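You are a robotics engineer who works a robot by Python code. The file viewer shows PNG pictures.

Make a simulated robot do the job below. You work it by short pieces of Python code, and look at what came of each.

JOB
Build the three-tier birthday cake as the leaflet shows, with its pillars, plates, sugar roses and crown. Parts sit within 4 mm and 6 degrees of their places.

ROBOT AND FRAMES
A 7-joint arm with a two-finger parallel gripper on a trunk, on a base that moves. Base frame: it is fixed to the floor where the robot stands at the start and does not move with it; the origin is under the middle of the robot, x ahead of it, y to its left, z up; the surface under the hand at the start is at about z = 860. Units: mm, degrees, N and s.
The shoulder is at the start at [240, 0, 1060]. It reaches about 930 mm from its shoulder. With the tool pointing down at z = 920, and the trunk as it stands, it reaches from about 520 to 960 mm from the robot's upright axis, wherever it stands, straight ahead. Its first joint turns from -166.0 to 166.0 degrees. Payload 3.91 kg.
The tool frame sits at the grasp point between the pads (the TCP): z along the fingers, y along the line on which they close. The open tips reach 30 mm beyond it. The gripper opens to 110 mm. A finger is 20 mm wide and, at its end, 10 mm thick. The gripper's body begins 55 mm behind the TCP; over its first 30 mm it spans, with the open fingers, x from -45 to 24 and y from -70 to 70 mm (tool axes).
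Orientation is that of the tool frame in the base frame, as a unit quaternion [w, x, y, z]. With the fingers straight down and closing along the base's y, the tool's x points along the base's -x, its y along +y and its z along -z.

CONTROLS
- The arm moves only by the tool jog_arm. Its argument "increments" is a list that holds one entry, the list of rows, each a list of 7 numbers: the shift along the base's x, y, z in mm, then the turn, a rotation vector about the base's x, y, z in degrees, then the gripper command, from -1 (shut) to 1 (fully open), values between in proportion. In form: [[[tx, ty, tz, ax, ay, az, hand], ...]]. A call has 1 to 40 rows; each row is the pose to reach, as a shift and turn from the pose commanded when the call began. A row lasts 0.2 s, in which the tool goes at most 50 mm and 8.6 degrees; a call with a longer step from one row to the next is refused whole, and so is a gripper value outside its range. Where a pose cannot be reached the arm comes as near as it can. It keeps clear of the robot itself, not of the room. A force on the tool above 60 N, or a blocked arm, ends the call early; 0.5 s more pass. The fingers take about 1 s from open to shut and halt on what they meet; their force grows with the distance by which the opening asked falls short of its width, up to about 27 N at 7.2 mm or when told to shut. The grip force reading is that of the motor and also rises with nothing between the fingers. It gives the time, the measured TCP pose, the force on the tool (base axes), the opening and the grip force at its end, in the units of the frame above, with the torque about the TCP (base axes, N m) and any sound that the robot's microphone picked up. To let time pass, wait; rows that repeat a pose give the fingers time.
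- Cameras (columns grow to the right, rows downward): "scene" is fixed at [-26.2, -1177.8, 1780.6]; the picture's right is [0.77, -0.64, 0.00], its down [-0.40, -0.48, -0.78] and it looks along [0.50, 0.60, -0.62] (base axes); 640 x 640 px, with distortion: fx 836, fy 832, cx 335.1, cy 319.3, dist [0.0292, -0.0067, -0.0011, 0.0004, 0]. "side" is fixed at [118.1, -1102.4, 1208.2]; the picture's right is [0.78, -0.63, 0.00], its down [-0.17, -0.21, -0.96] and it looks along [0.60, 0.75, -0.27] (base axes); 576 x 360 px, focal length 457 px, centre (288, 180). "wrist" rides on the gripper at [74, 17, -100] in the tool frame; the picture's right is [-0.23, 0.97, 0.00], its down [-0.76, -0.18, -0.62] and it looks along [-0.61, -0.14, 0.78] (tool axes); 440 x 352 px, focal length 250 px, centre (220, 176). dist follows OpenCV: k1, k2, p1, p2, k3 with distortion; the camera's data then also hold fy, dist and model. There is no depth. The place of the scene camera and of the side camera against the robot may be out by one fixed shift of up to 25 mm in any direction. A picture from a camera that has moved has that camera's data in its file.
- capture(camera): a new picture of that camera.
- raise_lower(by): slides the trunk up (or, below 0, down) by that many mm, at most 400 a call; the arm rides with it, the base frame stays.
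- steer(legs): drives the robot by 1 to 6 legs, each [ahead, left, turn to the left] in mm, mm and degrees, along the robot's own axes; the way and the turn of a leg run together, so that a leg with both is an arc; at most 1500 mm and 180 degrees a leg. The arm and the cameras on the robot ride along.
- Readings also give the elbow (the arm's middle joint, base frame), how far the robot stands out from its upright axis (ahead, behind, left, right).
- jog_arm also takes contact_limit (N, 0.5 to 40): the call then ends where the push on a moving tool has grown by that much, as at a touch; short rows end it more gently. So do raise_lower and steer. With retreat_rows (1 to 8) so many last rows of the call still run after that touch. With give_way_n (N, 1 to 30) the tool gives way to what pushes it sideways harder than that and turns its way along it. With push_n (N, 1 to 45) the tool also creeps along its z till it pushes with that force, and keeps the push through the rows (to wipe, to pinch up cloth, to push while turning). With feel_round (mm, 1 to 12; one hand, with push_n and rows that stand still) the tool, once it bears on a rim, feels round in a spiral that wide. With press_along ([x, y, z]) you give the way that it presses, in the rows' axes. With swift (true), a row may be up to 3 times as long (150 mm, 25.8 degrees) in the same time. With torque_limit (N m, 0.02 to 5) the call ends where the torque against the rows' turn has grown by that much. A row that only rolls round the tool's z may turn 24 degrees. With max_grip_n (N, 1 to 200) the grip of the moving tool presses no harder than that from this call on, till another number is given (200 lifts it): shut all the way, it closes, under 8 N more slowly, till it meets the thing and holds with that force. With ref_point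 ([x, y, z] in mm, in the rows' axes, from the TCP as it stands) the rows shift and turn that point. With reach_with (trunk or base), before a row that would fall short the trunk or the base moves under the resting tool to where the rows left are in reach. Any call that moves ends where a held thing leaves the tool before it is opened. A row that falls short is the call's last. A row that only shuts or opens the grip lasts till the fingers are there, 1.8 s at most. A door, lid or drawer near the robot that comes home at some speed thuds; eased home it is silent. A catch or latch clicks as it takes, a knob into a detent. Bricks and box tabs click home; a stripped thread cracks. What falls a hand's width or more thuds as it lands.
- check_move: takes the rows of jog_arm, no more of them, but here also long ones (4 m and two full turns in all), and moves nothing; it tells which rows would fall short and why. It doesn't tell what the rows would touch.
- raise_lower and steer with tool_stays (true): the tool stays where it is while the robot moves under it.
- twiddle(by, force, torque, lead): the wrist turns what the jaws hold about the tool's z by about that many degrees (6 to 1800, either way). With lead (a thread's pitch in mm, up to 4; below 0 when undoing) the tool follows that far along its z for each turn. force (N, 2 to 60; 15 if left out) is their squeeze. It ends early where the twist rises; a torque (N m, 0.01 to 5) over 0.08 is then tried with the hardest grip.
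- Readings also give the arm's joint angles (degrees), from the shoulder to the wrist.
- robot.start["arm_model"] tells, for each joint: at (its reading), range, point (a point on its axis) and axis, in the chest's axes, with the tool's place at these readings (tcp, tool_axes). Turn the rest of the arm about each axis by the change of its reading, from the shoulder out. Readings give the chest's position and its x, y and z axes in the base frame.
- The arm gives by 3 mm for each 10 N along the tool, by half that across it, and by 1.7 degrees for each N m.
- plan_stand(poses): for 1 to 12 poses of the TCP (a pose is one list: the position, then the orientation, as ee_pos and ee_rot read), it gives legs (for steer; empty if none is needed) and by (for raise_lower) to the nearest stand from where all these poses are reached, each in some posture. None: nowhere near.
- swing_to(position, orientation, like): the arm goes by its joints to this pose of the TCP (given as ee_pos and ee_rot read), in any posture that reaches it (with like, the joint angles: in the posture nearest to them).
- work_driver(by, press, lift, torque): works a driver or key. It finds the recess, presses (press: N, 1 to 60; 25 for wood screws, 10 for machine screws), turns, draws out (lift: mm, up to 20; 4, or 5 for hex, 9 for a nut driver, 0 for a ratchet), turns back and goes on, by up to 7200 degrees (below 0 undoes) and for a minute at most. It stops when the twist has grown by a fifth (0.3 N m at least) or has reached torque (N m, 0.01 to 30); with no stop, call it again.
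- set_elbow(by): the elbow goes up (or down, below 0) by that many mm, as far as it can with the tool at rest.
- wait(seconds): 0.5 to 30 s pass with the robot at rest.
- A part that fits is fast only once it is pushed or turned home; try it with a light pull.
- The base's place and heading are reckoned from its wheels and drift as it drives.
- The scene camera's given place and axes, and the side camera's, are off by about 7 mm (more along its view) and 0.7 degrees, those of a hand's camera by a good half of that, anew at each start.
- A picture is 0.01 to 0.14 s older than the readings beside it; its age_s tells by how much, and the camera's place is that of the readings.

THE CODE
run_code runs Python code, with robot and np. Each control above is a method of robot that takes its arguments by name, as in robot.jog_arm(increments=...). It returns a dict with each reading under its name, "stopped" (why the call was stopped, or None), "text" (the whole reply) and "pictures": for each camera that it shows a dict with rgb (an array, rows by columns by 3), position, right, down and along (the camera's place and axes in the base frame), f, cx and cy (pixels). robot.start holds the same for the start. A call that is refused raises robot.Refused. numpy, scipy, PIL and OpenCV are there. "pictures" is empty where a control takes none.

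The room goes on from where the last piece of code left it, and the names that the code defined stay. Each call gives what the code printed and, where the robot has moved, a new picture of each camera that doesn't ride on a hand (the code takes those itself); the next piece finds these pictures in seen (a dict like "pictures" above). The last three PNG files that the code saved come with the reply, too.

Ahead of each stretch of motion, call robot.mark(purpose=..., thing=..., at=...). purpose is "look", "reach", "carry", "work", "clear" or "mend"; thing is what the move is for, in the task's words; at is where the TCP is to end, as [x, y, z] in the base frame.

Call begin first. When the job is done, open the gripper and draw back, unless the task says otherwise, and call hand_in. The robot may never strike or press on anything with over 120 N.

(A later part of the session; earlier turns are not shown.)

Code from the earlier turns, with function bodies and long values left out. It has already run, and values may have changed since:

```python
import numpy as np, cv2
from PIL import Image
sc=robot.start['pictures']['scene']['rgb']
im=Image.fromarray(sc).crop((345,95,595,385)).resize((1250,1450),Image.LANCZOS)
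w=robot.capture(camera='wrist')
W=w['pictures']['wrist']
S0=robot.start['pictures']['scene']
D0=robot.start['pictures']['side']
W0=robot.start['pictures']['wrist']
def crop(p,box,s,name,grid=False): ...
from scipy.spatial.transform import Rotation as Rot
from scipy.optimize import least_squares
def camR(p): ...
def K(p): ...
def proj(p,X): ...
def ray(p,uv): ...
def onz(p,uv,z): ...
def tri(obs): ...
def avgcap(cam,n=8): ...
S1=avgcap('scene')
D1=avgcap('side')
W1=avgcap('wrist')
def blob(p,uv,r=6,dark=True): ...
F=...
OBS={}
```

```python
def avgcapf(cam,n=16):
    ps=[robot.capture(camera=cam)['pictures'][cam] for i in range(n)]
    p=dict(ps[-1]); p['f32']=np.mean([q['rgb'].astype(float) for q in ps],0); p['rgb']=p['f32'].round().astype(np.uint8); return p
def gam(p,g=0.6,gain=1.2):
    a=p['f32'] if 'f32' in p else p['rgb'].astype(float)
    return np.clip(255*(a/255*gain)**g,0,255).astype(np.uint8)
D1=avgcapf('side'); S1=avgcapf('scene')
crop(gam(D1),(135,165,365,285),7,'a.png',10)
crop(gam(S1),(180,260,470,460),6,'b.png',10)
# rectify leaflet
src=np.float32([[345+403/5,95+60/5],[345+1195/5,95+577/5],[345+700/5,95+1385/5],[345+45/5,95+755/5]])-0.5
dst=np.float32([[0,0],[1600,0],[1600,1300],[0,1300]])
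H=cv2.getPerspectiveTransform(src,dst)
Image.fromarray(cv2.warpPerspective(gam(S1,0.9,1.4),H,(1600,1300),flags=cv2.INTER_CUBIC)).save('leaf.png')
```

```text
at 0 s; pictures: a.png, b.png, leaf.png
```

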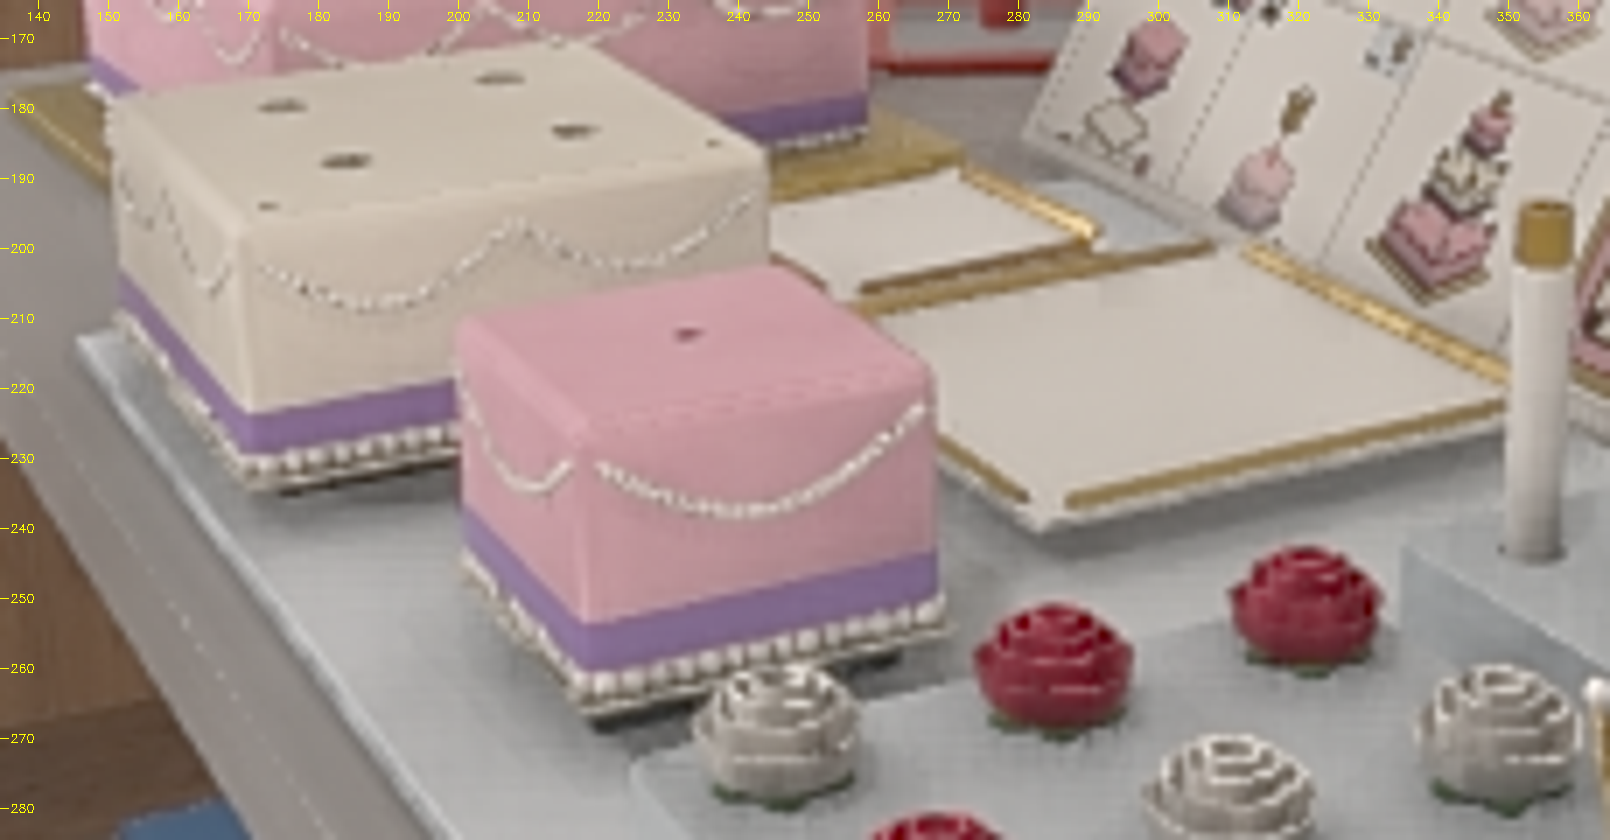

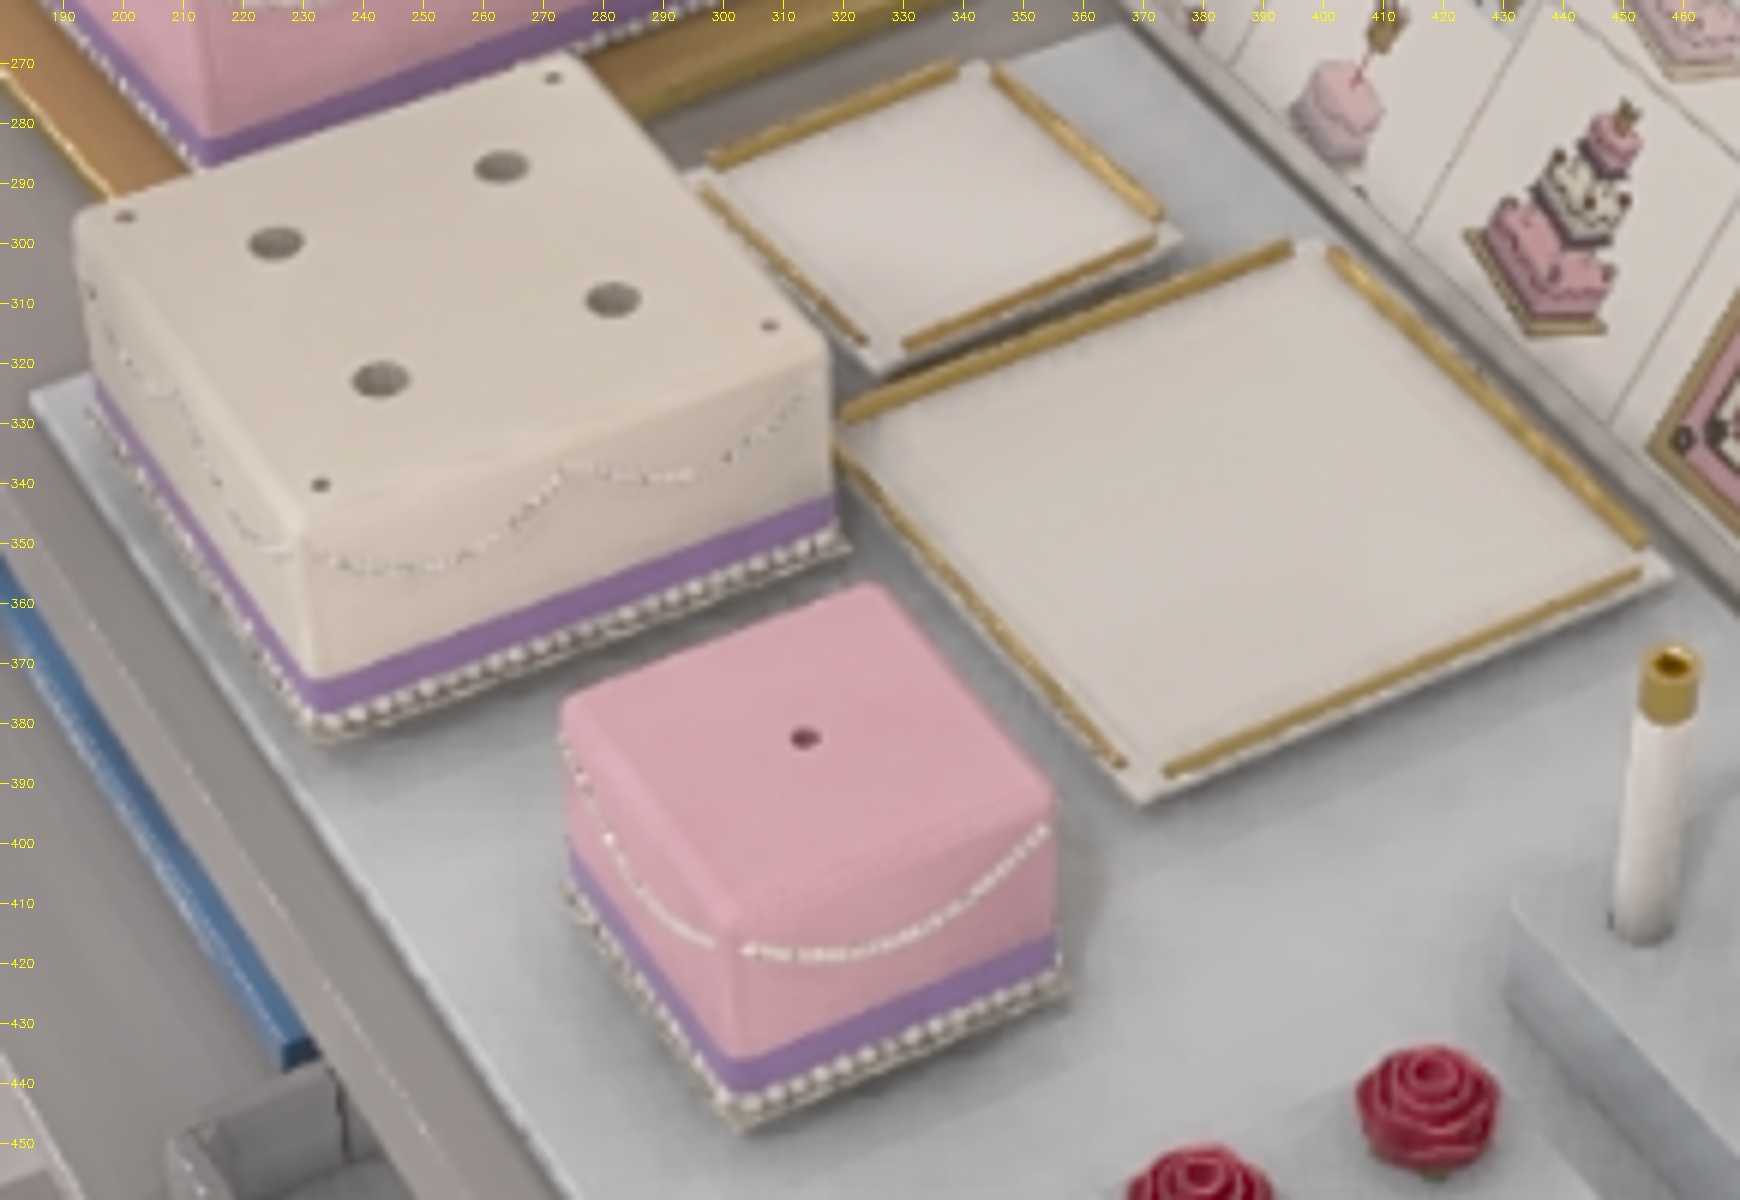

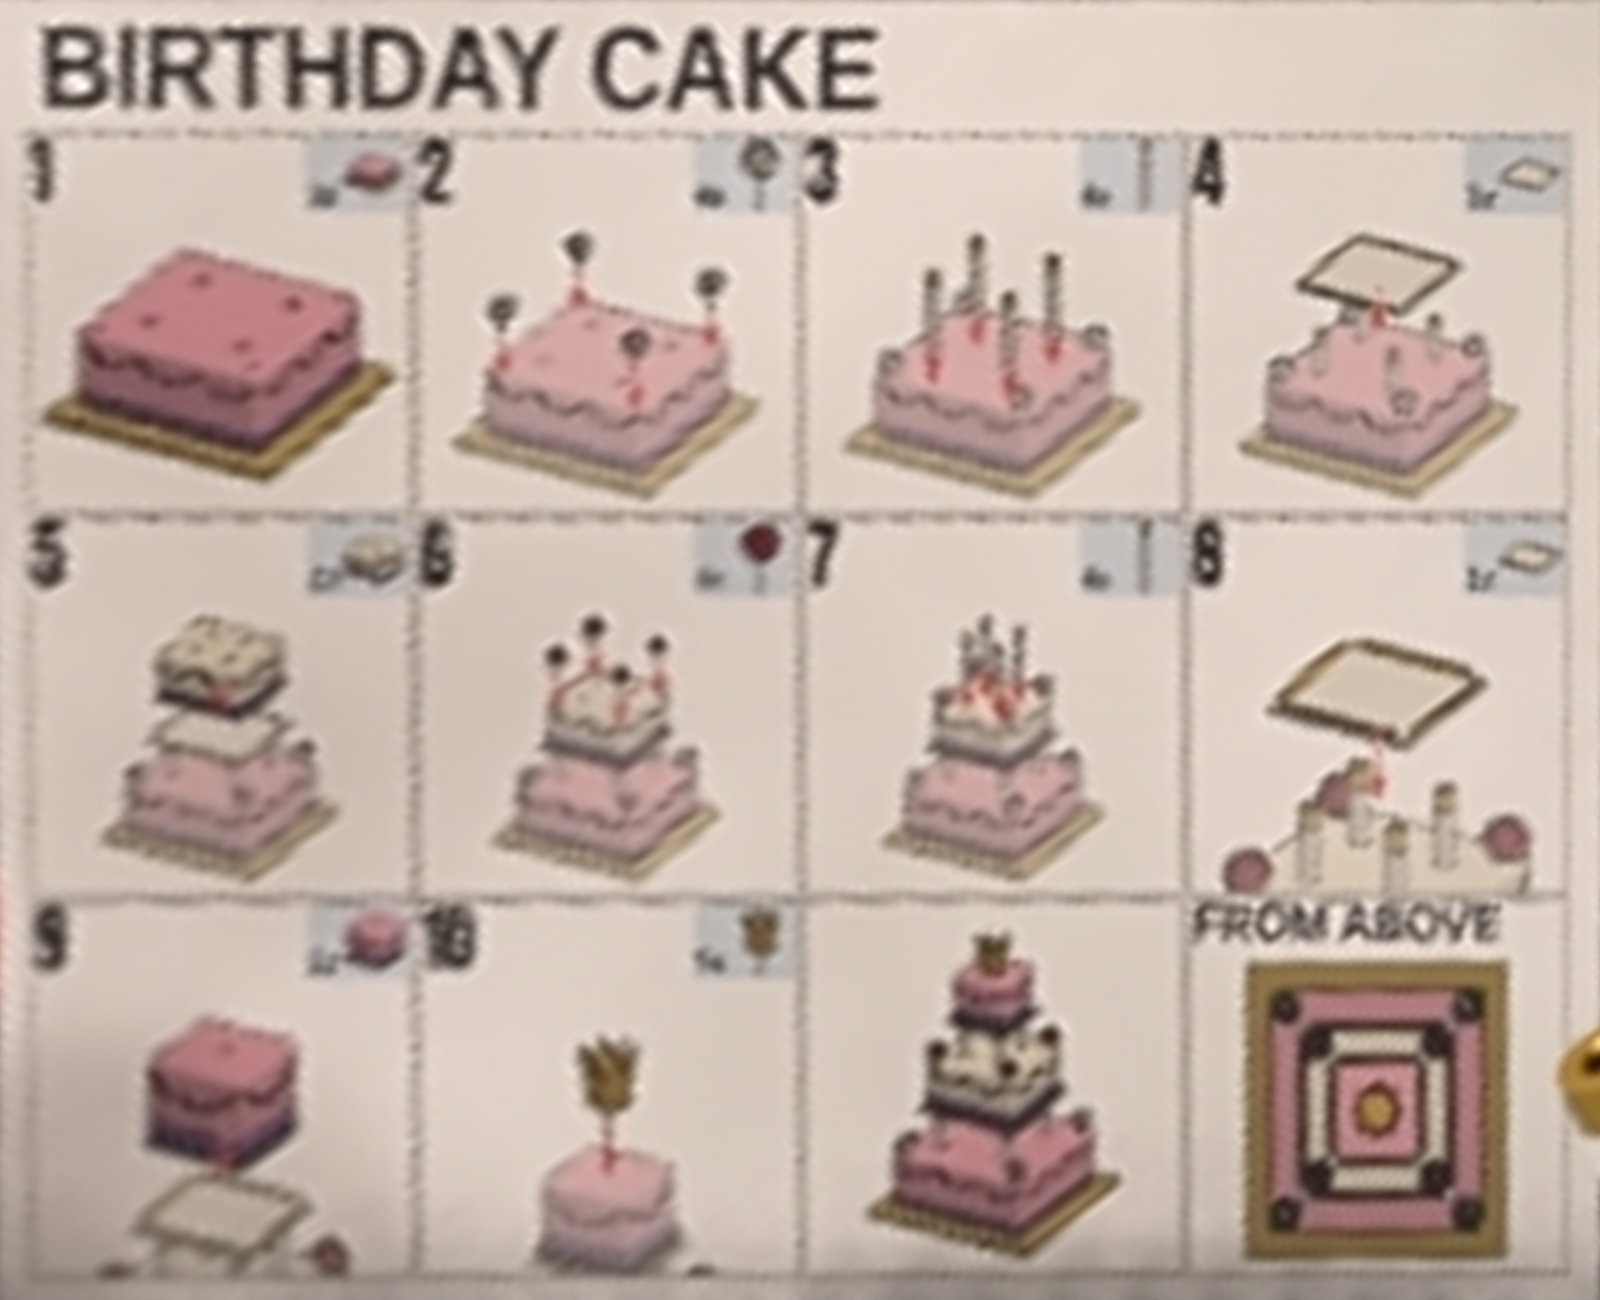

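```python
W1=avgcapf('wrist')
crop(gam(S1),(110,90,220,200),9,'a.png',10)
crop(gam(D1),(100,10,180,100),10,'b.png',10)
def pose(r=None):
    r=r or LAST
    q=np.array(r['ee_rot'],float); return np.array(r['ee_pos'],float),Rot.from_quat([q[1],q[2],q[3],q[0]])
LAST=robot.start
p0,R0=pose()
tips=np.array([[sx*10,sy*55,30] for sy in(-1,1) for sx in(-1,1)]+[[sx*10,sy*65,30] for sy in(-1,1) for sx in(-1,1)])
for p in (S1,D1,W1): print(proj(p,p0+R0.apply(tips)).round(1))
crop(gam(W1),(80,70,400,200),5,'c.png',10)
```

```text
[[182.1 192.8]
 [170.5 197.1]
 [145.5 165.9]
 [134.2 169.8]
 [185.6 195.4]
 [174.  199.7]
 [142.3 163.6]
 [131.1 167.4]]
[[151.6  81.7]
 [142.2  82.1]
 [131.9  79.4]
 [123.   79.7]
 [153.6  82. ]
 [144.1  82.4]
 [130.3  79.2]
 [121.4  79.5]]
[[142.9 169.4]
 [129.2 143.6]
 [316.6 136. ]
 [317.  104.2]
 [128.7 172.1]
 [114.1 146.8]
 [334.2 132.6]
 [336.2 100.2]]
at 0 s; pictures: a.png, b.png, c.png
```

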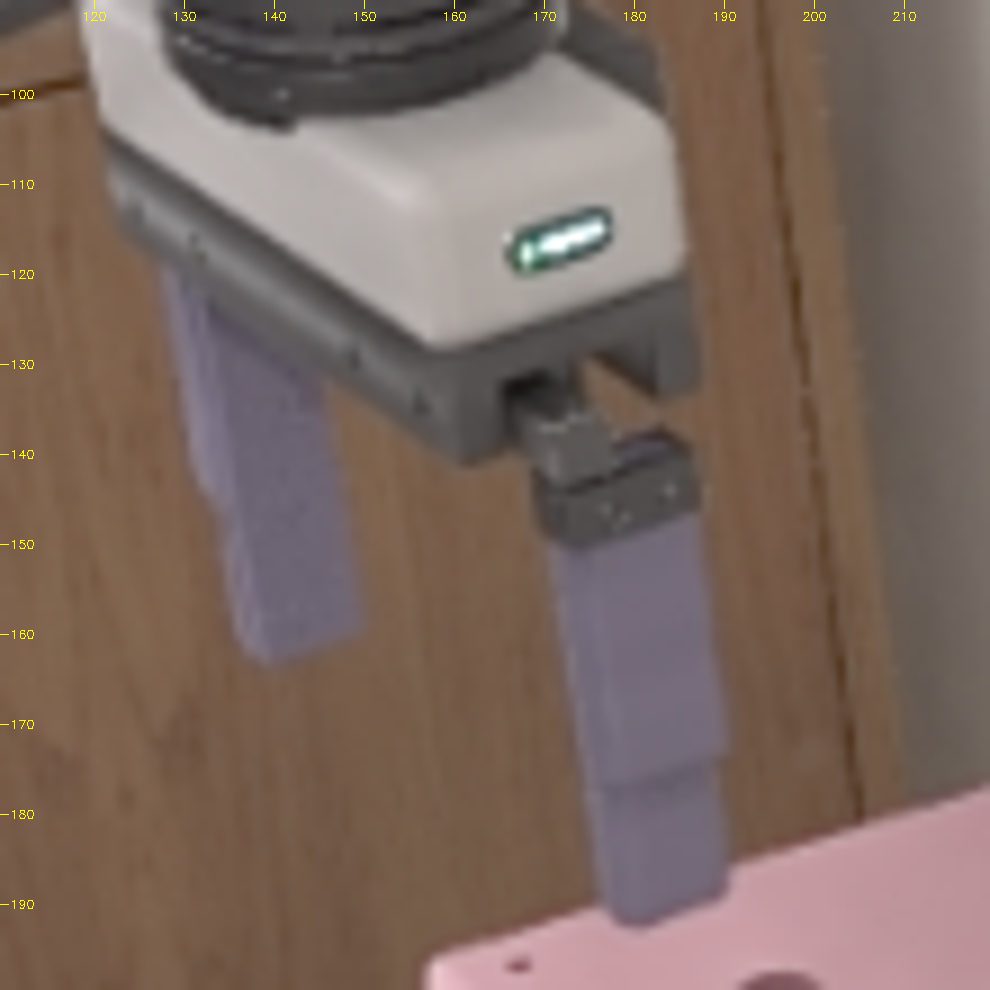

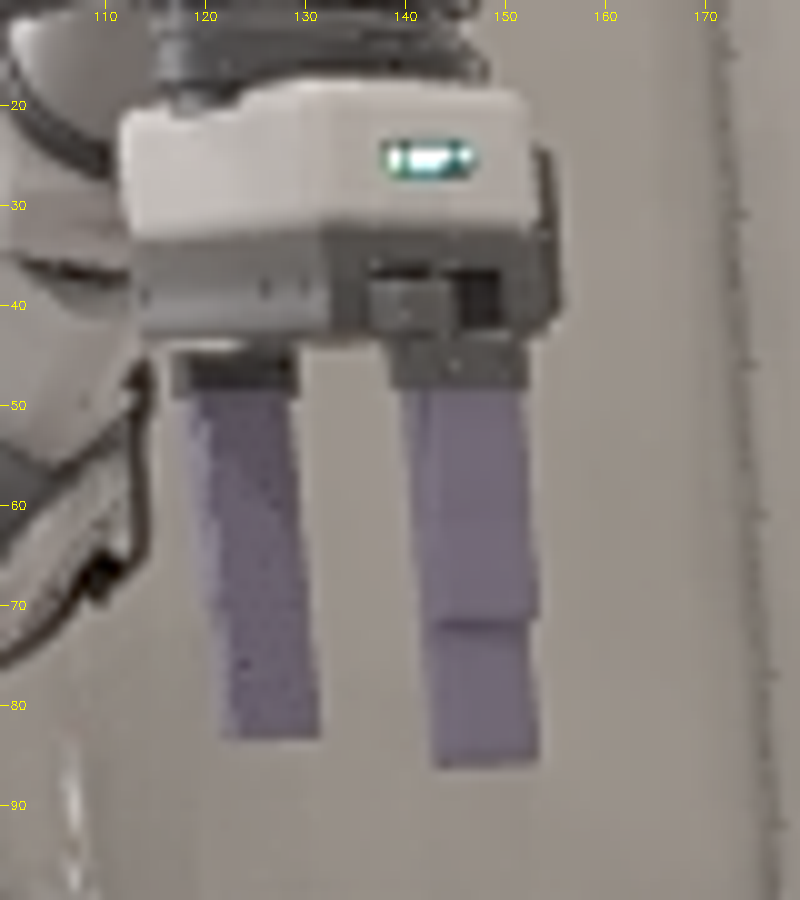

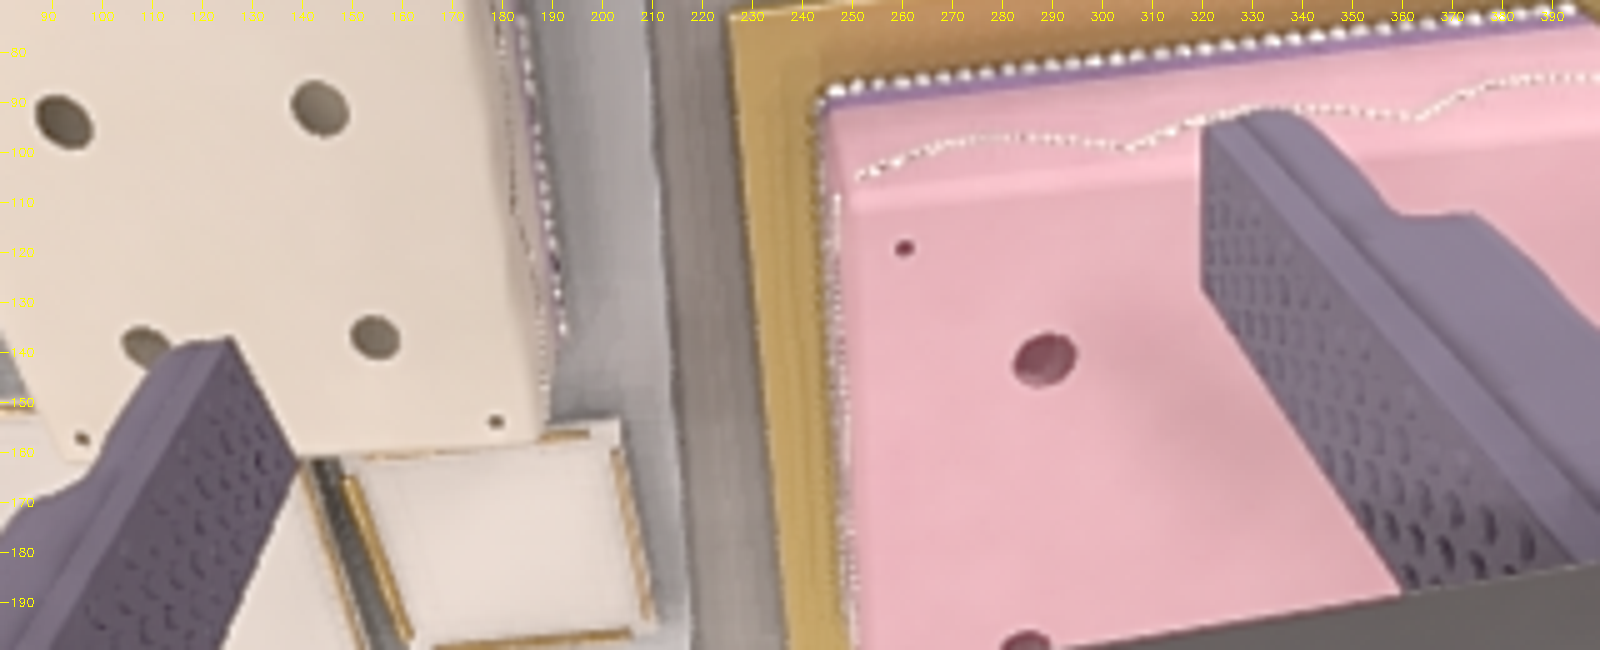

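```python
# nominal wrist mount in tool frame
Wm_p=R0.inv().apply(W0['position']-p0); Wm_R=camR(W0)@R0.as_matrix()   # rows: right, down, along in tool axes
print(Wm_p,Wm_R)
W1['tool']=(p0,R0)
CAL={'scene':np.zeros(6),'side':np.zeros(6),'wrist':np.zeros(6)}
def cam(kind,tool=None,cal=None):
    c=(cal or CAL)[kind]
    if kind=='wrist':
        p,R=tool; M=Wm_R@Rot.from_rotvec(np.radians(c[3:6])).as_matrix().T@R.as_matrix().T
        return dict(position=p+R.apply(Wm_p+c[:3]),right=M[0],down=M[1],along=M[2],f=250.5,cx=219.5,cy=175.5)
    b=S0 if kind=='scene' else D0
    M=camR(b)@Rot.from_rotvec(np.radians(c[3:6])).as_matrix().T
    d={k:b[k] for k in b if k in('f','fy','cx','cy','dist')}; d['cx']-=0.5; d['cy']-=0.5
    d.update(position=b['position']+c[:3],right=M[0],down=M[1],along=M[2]); return d
def fproj(p,X):
    c=(np.atleast_2d(X)-p['position'])@np.array([p['right'],p['down'],p['along']]).T
    x=c[:,0]/c[:,2]; y=c[:,1]/c[:,2]
    if 'dist' in p:
        k1,k2,p1,p2,k3=p['dist']; r2=x*x+y*y; rad=1+k1*r2+k2*r2*r2
        x,y=x*rad+2*p1*x*y+p2*(r2+2*x*x), y*rad+p1*(r2+2*y*y)+2*p2*x*y
    return np.c_[p['f']*x+p['cx'],p.get('fy',p['f'])*y+p['cy']]
VIEWS={'S':('scene',None),'D':('side',None),'w0':('wrist',(p0,R0))}
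def z4(x0,y0,s,X,Y): return (x0+X/s-0.5,y0+Y/s-0.5)
O=[] # (name, view, uv, sigma)
def add(n,v,uv,s=0.5): O.append((n,v,np.array(uv,float),s))
man={'B_nl':((167.0,196.7),None,(411.7,103.7)),
'B_nr':((214.7,245.6),(176.5,162.7),(260.5,119.2)),
'B_fr':((311.5,212.1),None,None),
'B_fl':((258.9,168.3),None,None),
'BP_nl':((196,200),(171,149.7),None),
'BP_nr':((224.6,228.3),(186.7,157.6),(288.6,141.5)),
'BP_fr':((281.6,209.1),(229.3,152.3),None),
'BP_fl':((251,182.3),(211,145),None),
'M_nl':((200.3,295.6),None,(162.5,65)),
'M_nr':((233,340.4),(172.8,194),(58.5,70.5)),
'M_fr':((307.7,313.8),(236.5,185),(95.9,157.2)),
'M_fl':((271.7,272.5),None,(178.8,154)),
'MP_nl':((225.5,300.1),(174.8,179.7),(143.5,91.3)),
'MP_nr':((243,322.9),(184,187.6),(92.3,94)),
'MP_fr':((281.6,309.5),(216.5,183.3),None),
'MP_fl':((263.1,287.4),(206,175.8),(154.6,137.1)),
'T':((313.7,382.5),(232.7,212.3),None)}
for k,v in man.items():
    for vw,uv in zip(('S','D','w0'),v):
        if uv is not None: add(k,vw,uv,0.3)
cor={'mat_nl':((184.7,325.7),(145.6,213.1),(205.5,31.3)),'mat_fl':((367,264.2),None,(218.8,209)),
'brd_nl':((144.5,231.5),None,(417.5,50)),'brd_fr':((343.3,253.3),(272.4,186.6),None),
'LP_nr':((369.5,392.3),(283,238.8),(47,151.5)),'LP_fl':((397.8,299.2),None,(156.5,210.8)),'LP_fr':((458.3,354.5),None,None),
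'SP_nr':((325.5,320.8),None,None),'SP_fr':((376.7,298.7),None,(162.5,200.3)),'SP_fl':((342.3,269.5),None,(210.8,195.3)),'SP_nl':((293.3,289),None,(203.3,153.8)),
'lf_tl':((425.1,106.5),(327,88.3),None),'lf_tr':((583.5,209.9),(445.3,99),None),'lf_bl':((353.5,245.5),(280.3,183.3),None)}
for k,v in cor.items():
    for vw,uv in zip(('S','D','w0'),v):
        if uv is not None: add(k,vw,uv,0.8)
for i,(a,b) in enumerate(zip([(811,95),(915,187),(1029,289),(1150,398),(634,202),(735,302),(843,407),(961,521)],[(1046,391),(1144,426),(1255,463),(1384,505),(902,457),(995,497),(1099,541),(1222,592)])):
    n=('PL%d'%i if i<4 else 'PS%d'%(i-4)); add(n,'S',z4(300,320,4,*a),0.5); add(n,'D',z4(130,80,4,*b),0.5)
for i,(a,b) in enumerate(zip([(741,650),(795,681),(812,730),(781,769),(719,776),(665,745),(650,696),(681,657)],[(1022,711),(1077,729),(1099,756),(1071,778),(1007,781),(949,762),(932,735),(963,712)])):
    add('C%d'%i,'S',z4(300,320,4,*a),0.4); add('C%d'%i,'D',z4(130,80,4,*b),0.4)
KN=[] # known points: (X, view, uv, sigma)
def T0(v): return p0+R0.apply(v)
for v,vw,uv,s in [((-10,-55,30),'w0',(139.3,161.5),1.5),((10,-55,30),'w0',(125.5,137),1.5),((-10,55,30),'w0',(319.8,127.3),1.5),((10,55,30),'w0',(320,94.5),1.5),
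  ((10,55,30),'S',(139.3,163.5),0.8),((-10,55,30),'S',(149.7,159.3),0.8),((10,-65,30),'S',(179.3,192.8),0.8),((-10,-65,30),'S',(190.7,188.5),0.8),
  ((-10,55,30),'D',(131.4,83.3),0.7),((10,55,30),'D',(123,83.5),0.7),((-10,-65,30),'D',(153.3,85.8),0.7),((10,-65,30),'D',(144.3,86.3),0.7)]:
    KN.append((T0(v),vw,np.array(uv),s))
def sq(c,z,yaw,h):
    R=np.array([[np.cos(yaw),-np.sin(yaw)],[np.sin(yaw),np.cos(yaw)]])
    return {k:np.r_[np.array(c)+R@(h*np.array(v)),z] for k,v in dict(nl=(-1,1),nr=(-1,-1),fr=(1,-1),fl=(1,1)).items()}
G={'B':[700,0,935,-0.15,90,55],'M':[550,-270,935,-0.15,65,35],'LP':[700,-400,875,-0.15,85],'SP':[720,-250,875,-0.15,50]}
PTS={}
def struct(G):
    P={}
    for g,v in G.items():
        for k,x in sq(v[:2],v[2],v[3],v[4]).items(): P[g+'_'+k]=x
        if len(v)>5:
            for k,x in sq(v[:2],v[2],v[3],v[5]).items(): P[g+'P_'+k]=x
    return P
def BA(verbose=True,extra=None):
    global CAL,G,PTS
    sp=struct(G)
    names=sorted({o[0] for o in O if o[0] not in sp})
    for n in names:
        if n not in PTS:
            ob=[(cam(*VIEWS[o[1]]),o[2]) for o in O if o[0]==n]
            PTS[n]=tri(ob)[0] if len(ob)>1 else onz(*ob[0],900)[0]
    x0=np.concatenate([CAL['scene'],CAL['side'],CAL['wrist']]+[np.array(G[g],float) for g in G]+[PTS[n] for n in names])
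    def un(x):
        cal={'scene':x[:6],'side':x[6:12],'wrist':x[12:18]}; i=18; g2={}
        for g in G: g2[g]=x[i:i+len(G[g])]; i+=len(G[g])
        P=struct(g2)
        for n in names: P[n]=x[i:i+3]; i+=3
        return cal,g2,P
    byv={v:[o for o in O if o[1]==v] for v in VIEWS}
    def res(x):
        cal,g2,P=un(x); C={v:cam(k,t,cal) for v,(k,t) in VIEWS.items()}; r=[]
        for v,os in byv.items():
            if os: r.append(((fproj(C[v],np.array([P[o[0]] for o in os]))-np.array([o[2] for o in os]))/np.array([o[3] for o in os])[:,None]).ravel())
        for X,v,uv,s in KN: r.append((fproj(C[v],X)[0]-uv)/s)
        r+= [cal['scene'][:3]/16,cal['side'][:3]/16,cal['scene'][3:]/0.6,cal['side'][3:]/0.6,cal['wrist'][:3]/4,cal['wrist'][3:]/0.35]
        if extra: r.append(extra(cal,g2,P))
        return np.concatenate(r)
    s=least_squares(res,x0,loss='soft_l1',f_scale=2,x_scale='jac')
    CAL,G,P=un(s.x); PTS.update(P)
    if verbose:
        print('cost',s.cost,len(s.fun))
        for k in CAL: print(k,CAL[k].round(2))
        for g in G: print(g,G[g].round(1),'yaw',np.degrees(G[g][3]).round(2))
        for o in O:
            e=fproj(cam(*VIEWS[o[1]]),PTS[o[0]])[0]-o[2]
            if np.abs(e).max()>2.5*o[3]: print('out',o[0],o[1],e.round(1))
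    return names
np.set_printoptions(suppress=True,linewidth=160)
names=BA()
for n in names: print(n,PTS[n].round(1))
for X,v,uv,s in KN: print(v,(fproj(cam(*VIEWS[v]),X)[0]-uv).round(1))
```

```text
[  74.63225077   16.05076775 -100.2       ] [[-2.24748886e-01  9.74416717e-01 -1.65191486e-05]
 [-7.61551008e-01 -1.75662058e-01 -6.23845257e-01]
 [-6.07888149e-01 -1.40195946e-01  7.81547884e-01]]
cost 13.938475167591417 240
scene [-0.25  8.34  5.51 -0.37  0.86 -0.06]
side [-0.84  5.33  3.3   0.24 -0.15 -0.15]
wrist [-5.45 -1.2   0.8   0.05  0.05 -0.06]
B [698.7  -0.2 957.9  -0.1 100.3  59.6] yaw -6.55
M [ 541.8 -270.1  957.8   -0.2   64.6   33.8] yaw -10.18
LP [ 699.5 -413.2  883.2   -0.2   85.4] yaw -8.77
SP [ 720.2 -257.7  883.9   -0.1   53.7] yaw -6.01
C0 [ 551.4 -758.3  961.4]
C1 [ 555.2 -777.1  960.9]
C2 [ 544.6 -793.5  961.3]
C3 [ 526.1 -797.5  961.5]
C4 [ 509.4 -787.4  961.9]
C5 [ 505.2 -768.9  962.2]
C6 [ 515.7 -752.7  961.7]
C7 [ 534.  -748.9  962.7]
PL0 [ 722.8 -627.5 1010.7]
PL1 [ 715.2 -681.9 1008.9]
PL2 [ 704.4 -739.  1009.5]
PL3 [ 693.2 -796.  1010.4]
PS0 [ 650.3 -613.5  992.3]
PS1 [ 640.7 -669.8  991.7]
PS2 [ 631.1 -725.6  991.7]
PS3 [ 621.3 -782.2  991.9]
T [ 504.9 -471.4  953.9]
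brd_fr [ 829.7 -152.3  867.3]
brd_nl [573.7 159.3 870.1]
lf_bl [ 859.6 -148.   870.2]
lf_tl [1011.2 -168.2 1120.5]
lf_tr [ 932.2 -583.  1126. ]
mat_fl [ 841.8 -207.6  865.9]
mat_nl [ 479.3 -142.8  866.9]
w0 [1.1 1.2]
w0 [ 0.7 -1.3]
w0 [-0.9  0.6]
w0 [-0.5 -0. ]
S [-0.5 -0.3]
S [ 0.4 -0.1]
S [-0.1  0.5]
S [0.1 0.4]
D [ 0.2 -0.4]
D [-0.4 -0.2]
D [ 0.2 -0.1]
D [-0.3 -0.2]
at 0 s; pictures: none, as the robot has not moved
```

```python
cS,cD,cW=cam('scene'),cam('side'),cam('wrist',(p0,R0))
def t2(a,b,c=None):
    o=[(cS,a),(cD,b)]+([(cW,c)] if c else []); X,e=tri([x for x in o if x[1] is not None]); return X.round(1),e
print('M card nr',t2((233.3,383),(170.7,234.3)))
print('M card nl',t2((193.7,328.5),(150.7,210),(181,39.5)))
print('M card fr',onz(cS,(321.3,350.5),880))
print('T card nr',t2((302.8,447.8),(219,266.5)))
print('T card fr',t2((357.7,425.5),(270.7,254)))
print('T card nl',t2((273,410.5),(200,245)))
print('T ribbon top nr',t2((302.5,436),(218.5,253.3)))
print('M ribbon top nr',t2((232.5,373),(170.5,223.5)))
rs=[((162,612),(465,730)),((320,542),(624,692)),((472,476),(766,659)),((270,762),(555,813)),((435,685),(724,768)),((591,611),(878,728)),((392,924),(667,917)),((560,840),(847,861))]
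for a,b in rs: print('rose',t2(z4(300,320,4,*a),z4(130,80,4,*b)))
print('roseblock nr top',t2(z4(300,320,4,368,1060),z4(130,80,4,635,1055)))
print('roseblock nl top',t2(z4(300,320,4,72,640),z4(130,80,4,380,775)))
print('pillblock nl top',t2(z4(300,320,4,528,362),z4(130,80,4,821,650)))
print('pillar base',t2(z4(300,320,4,615,377),z4(130,80,4,896,654)))
print('pillar base',t2(z4(300,320,4,924,702),z4(130,80,4,1202,831)))
print('pillar base',t2(z4(300,320,4,1097,614),z4(130,80,4,1356,782)))
print('crown base front',t2(z4(300,320,4,722,858),z4(130,80,4,1010,913)))
print('B top corners',t2((212,252),(173,166)), onz(cS,[(157,197),(262,164),(323,215),(212,252)],955))
print('M top corners', onz(cS,[(191.5,295),(275,268),(317.5,317),(230,346)],955))
print('T top corners', onz(cS,[(273,376),(325,356),(355,392),(302,412)],951))
crop(gam(D1),(150,195,300,280),11,'a.png',10)
crop(gam(D1),(215,165,500,350),6,'b.png',10)
```

```text
M card nr (array([ 452.9, -332.1,  883.4]), [array([-0.2,  0.1]), array([ 0.2, -0. ])])
M card nl (array([ 478.4, -177.6,  883.9]), [array([ 0.2, -0.5]), array([-0. ,  0.3]), array([-0.2, -0.3])])
M card fr [[ 609.36295957 -357.7666787   880.        ]]
T card nr (array([ 452.1, -509.9,  884.7]), [array([-0.1,  0. ]), array([ 0.1, -0. ])])
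T card fr (array([ 539.5, -530. ,  888.1]), [array([ 0.2, -0. ]), array([-0.2,  0. ])])
T card nl (array([ 462. , -427.1,  890.7]), [array([ 0.7, -0.2]), array([-0.6,  0.2])])
T ribbon top nr (array([ 453.8, -507.7,  906.3]), [array([-0.3,  0.1]), array([ 0.3, -0.1])])
M ribbon top nr (array([ 453.4, -332.8,  905.1]), [array([-0.,  0.]), array([ 0., -0.])])
rose (array([ 435.7, -612.8,  935.7]), [array([-0.2,  0.1]), array([ 0.2, -0. ])])
rose (array([ 495.7, -624.4,  936.6]), [array([ 0.2, -0. ]), array([-0.2,  0. ])])
rose (array([ 554.9, -635.8,  937.1]), [array([ 0.1, -0. ]), array([-0.1,  0. ])])
rose (array([ 421.9, -682.5,  937.5]), [array([ 0.1, -0. ]), array([-0.1,  0. ])])
rose (array([ 482.1, -693.8,  938.2]), [array([ 0.1, -0. ]), array([-0.1,  0. ])])
rose (array([ 542.6, -704.5,  938.1]), [array([0.3, 0. ]), array([-0.3,  0. ])])
rose (array([ 409.8, -751.1,  938. ]), [array([ 0., -0.]), array([-0.,  0.])])
rose (array([ 469.3, -762.3,  939. ]), [array([ 0., -0.]), array([-0.,  0.])])
roseblock nr top (array([ 382.8, -770.5,  916.3]), [array([-0.2,  0. ]), array([ 0.2, -0. ])])
roseblock nl top (array([ 415.1, -590. ,  916.4]), [array([-0.4,  0.1]), array([ 0.4, -0.1])])
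pillblock nl top (array([ 633.2, -587. ,  903.5]), [array([ 0.1, -0. ]), array([-0.1,  0. ])])
pillar base (array([ 649.8, -614.7,  906.5]), [array([0., 0.]), array([-0.,  0.])])
pillar base (array([ 619.4, -784.1,  906.4]), [array([-0.1, -0. ]), array([0.1, 0. ])])
pillar base (array([ 693.9, -796.9,  905.8]), [array([0.2, 0.1]), array([-0.2, -0. ])])
crown base front (array([ 515.9, -787.5,  916. ]), [array([-0.8, -0.1]), array([0.9, 0. ])])
B top corners (array([575.9, -94.9, 952.8]), [array([-0.5,  0.2]), array([ 0.4, -0.1])]) [[ 597.3985924   127.38307536  955.        ]
 [ 828.06600996  103.04628867  955.        ]
 [ 799.99138974 -129.11547188  955.        ]
 [ 575.31416351  -97.9396409   955.        ]]
M top corners [[ 481.28186026 -180.87256925  955.        ]
 [ 630.82423817 -207.86424107  955.        ]
 [ 602.74422457 -358.50023176  955.        ]
 [ 457.45000532 -327.63621802  955.        ]]
T top corners [[ 470.00870662 -419.92260154  951.        ]
 [ 555.89608627 -434.70772425  951.        ]
 [ 539.67306592 -522.46800104  951.        ]
 [ 457.18237111 -505.25721127  951.        ]]
at 0 s; pictures: a.png, b.png
```

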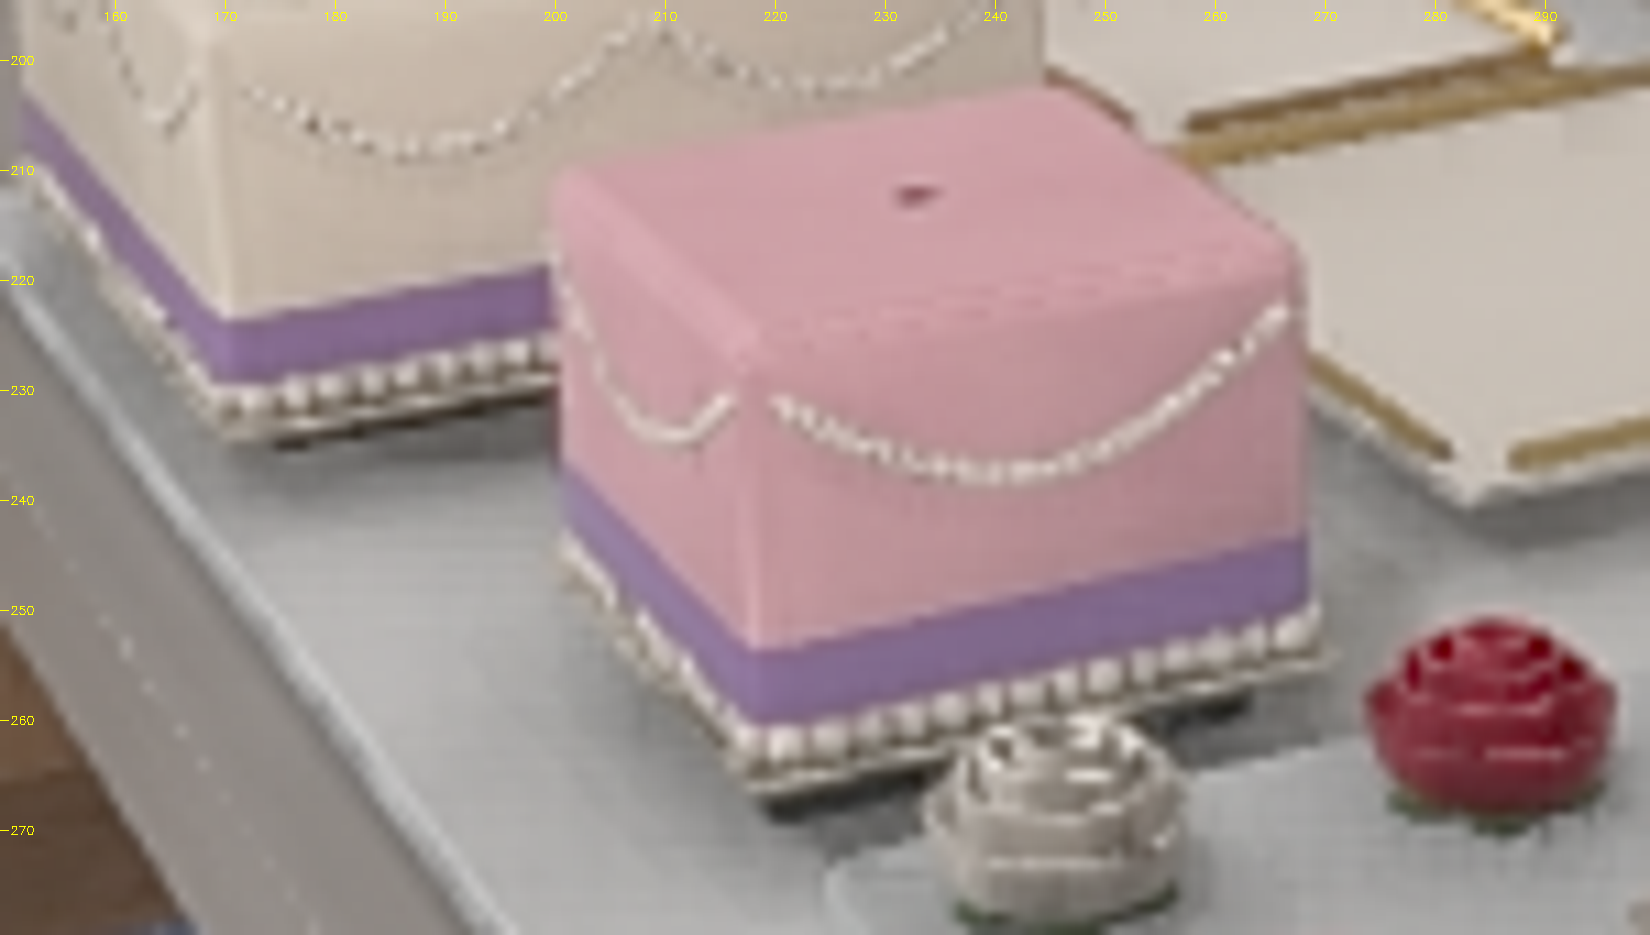

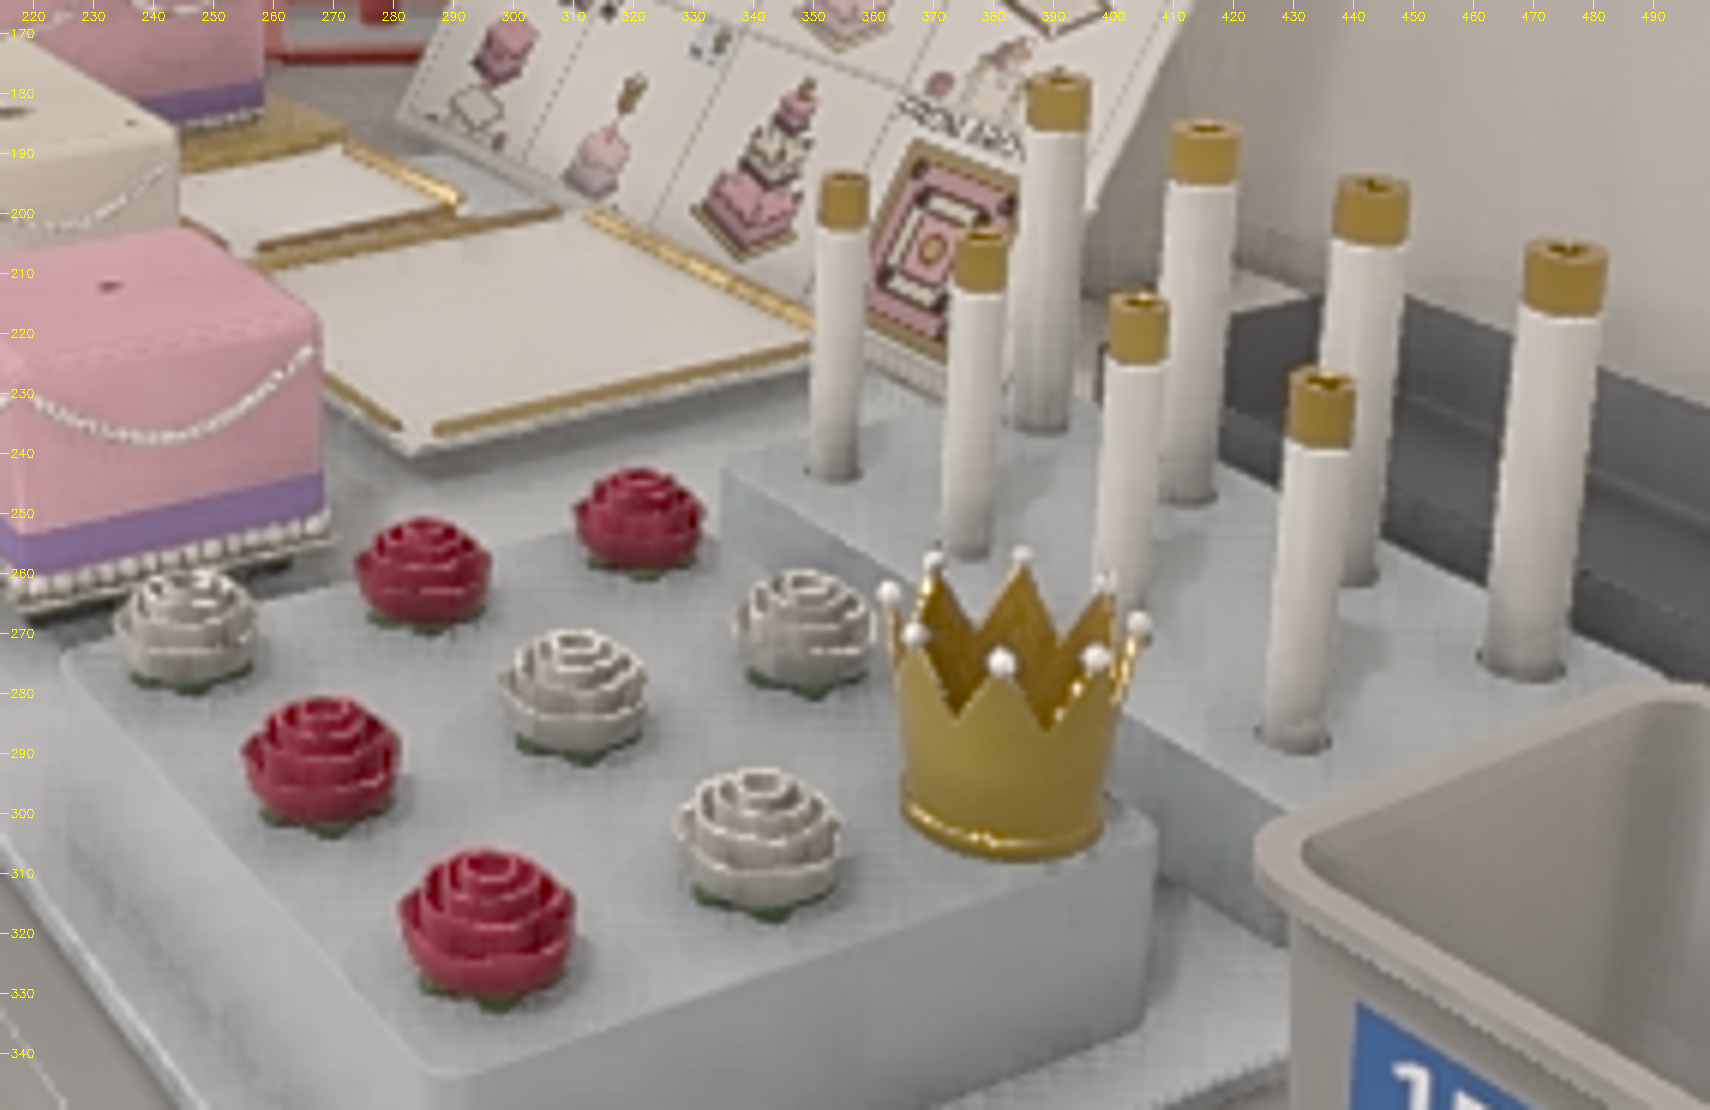

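```python
print(t2((499.8,548),(405.3,334)))
def loc(X,c,yaw):
    R=np.array([[np.cos(yaw),np.sin(yaw)],[-np.sin(yaw),np.cos(yaw)]]); X=np.atleast_2d(X); return np.c_[(X[:,:2]-c[:2])@R.T,X[:,2]]
for z in (866,872,878):
    print(z,loc(onz(cD,[(218.5,268),(221,269.3),(233,266.3),(262,259.8),(263.3,258)],z),PTS['T'],np.radians(-10.5)).round(1))
    print(z,loc(onz(cD,[(174,235),(176,235.5),(200,231)],z),G['M'],G['M'][3]).round(1))
print(loc(onz(cS,[(327,323),(366,307)],866),G['SP'],G['SP'][3]).round(1))
a=crop(gam(D1,0.45,2.0),(160,222,275,275),14,'a.png',10)
def lf(box,s):
    x0,y0,x1,y1=box
    M=np.array([[s,0,-x0*s],[0,s,-y0*s],[0,0,1]])@H
    g=S1['f32'].astype(np.float32); g=g+1.0*(g-cv2.GaussianBlur(g,(0,0),0.9))
    return np.clip(cv2.warpPerspective(g,M,(int((x1-x0)*s),int((y1-y0)*s)),flags=cv2.INTER_LANCZOS4)*1.5,0,255).astype(np.uint8)
Image.fromarray(np.hstack([lf((20,510,430,900),2),lf((20,890,430,1280),2)])).save('b.png')
crop(gam(W1,0.5,1.5),(0,130,230,230),7,'c.png',10)
```

```text
(array([ 546.3, -800.9,  873.9]), [array([0., 0.]), array([-0.1, -0. ])])
866 [[-35.2 -16.  866. ]
 [-33.2 -22.5 866. ]
 [-11.4 -21.7 866. ]
 [ 42.5 -22.2 866. ]
 [ 47.6 -16.7 866. ]]
866 [[-61.8 -40.6 866. ]
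 [-59.1 -45.1 866. ]
 [ -9.9 -45.  866. ]]
872 [[-39.2 -27.6 872. ]
 [-37.3 -34.1 872. ]
 [-15.9 -33.2 872. ]
 [ 37.1 -33.7 872. ]
 [ 42.1 -28.3 872. ]]
872 [[-65.5 -55.3 872. ]
 [-62.7 -59.7 872. ]
 [-14.4 -59.7 872. ]]
878 [[-43.2 -39.3 878. ]
 [-41.3 -45.6 878. ]
 [-20.3 -44.7 878. ]
 [ 31.7 -45.3 878. ]
 [ 36.7 -39.9 878. ]]
878 [[-69.1 -70.1 878. ]
 [-66.4 -74.4 878. ]
 [-19.  -74.3 878. ]]
[[-43.7 -42.3 866. ]
 [ 38.1 -43.6 866. ]]
at 0 s; pictures: a.png, b.png, c.png
```

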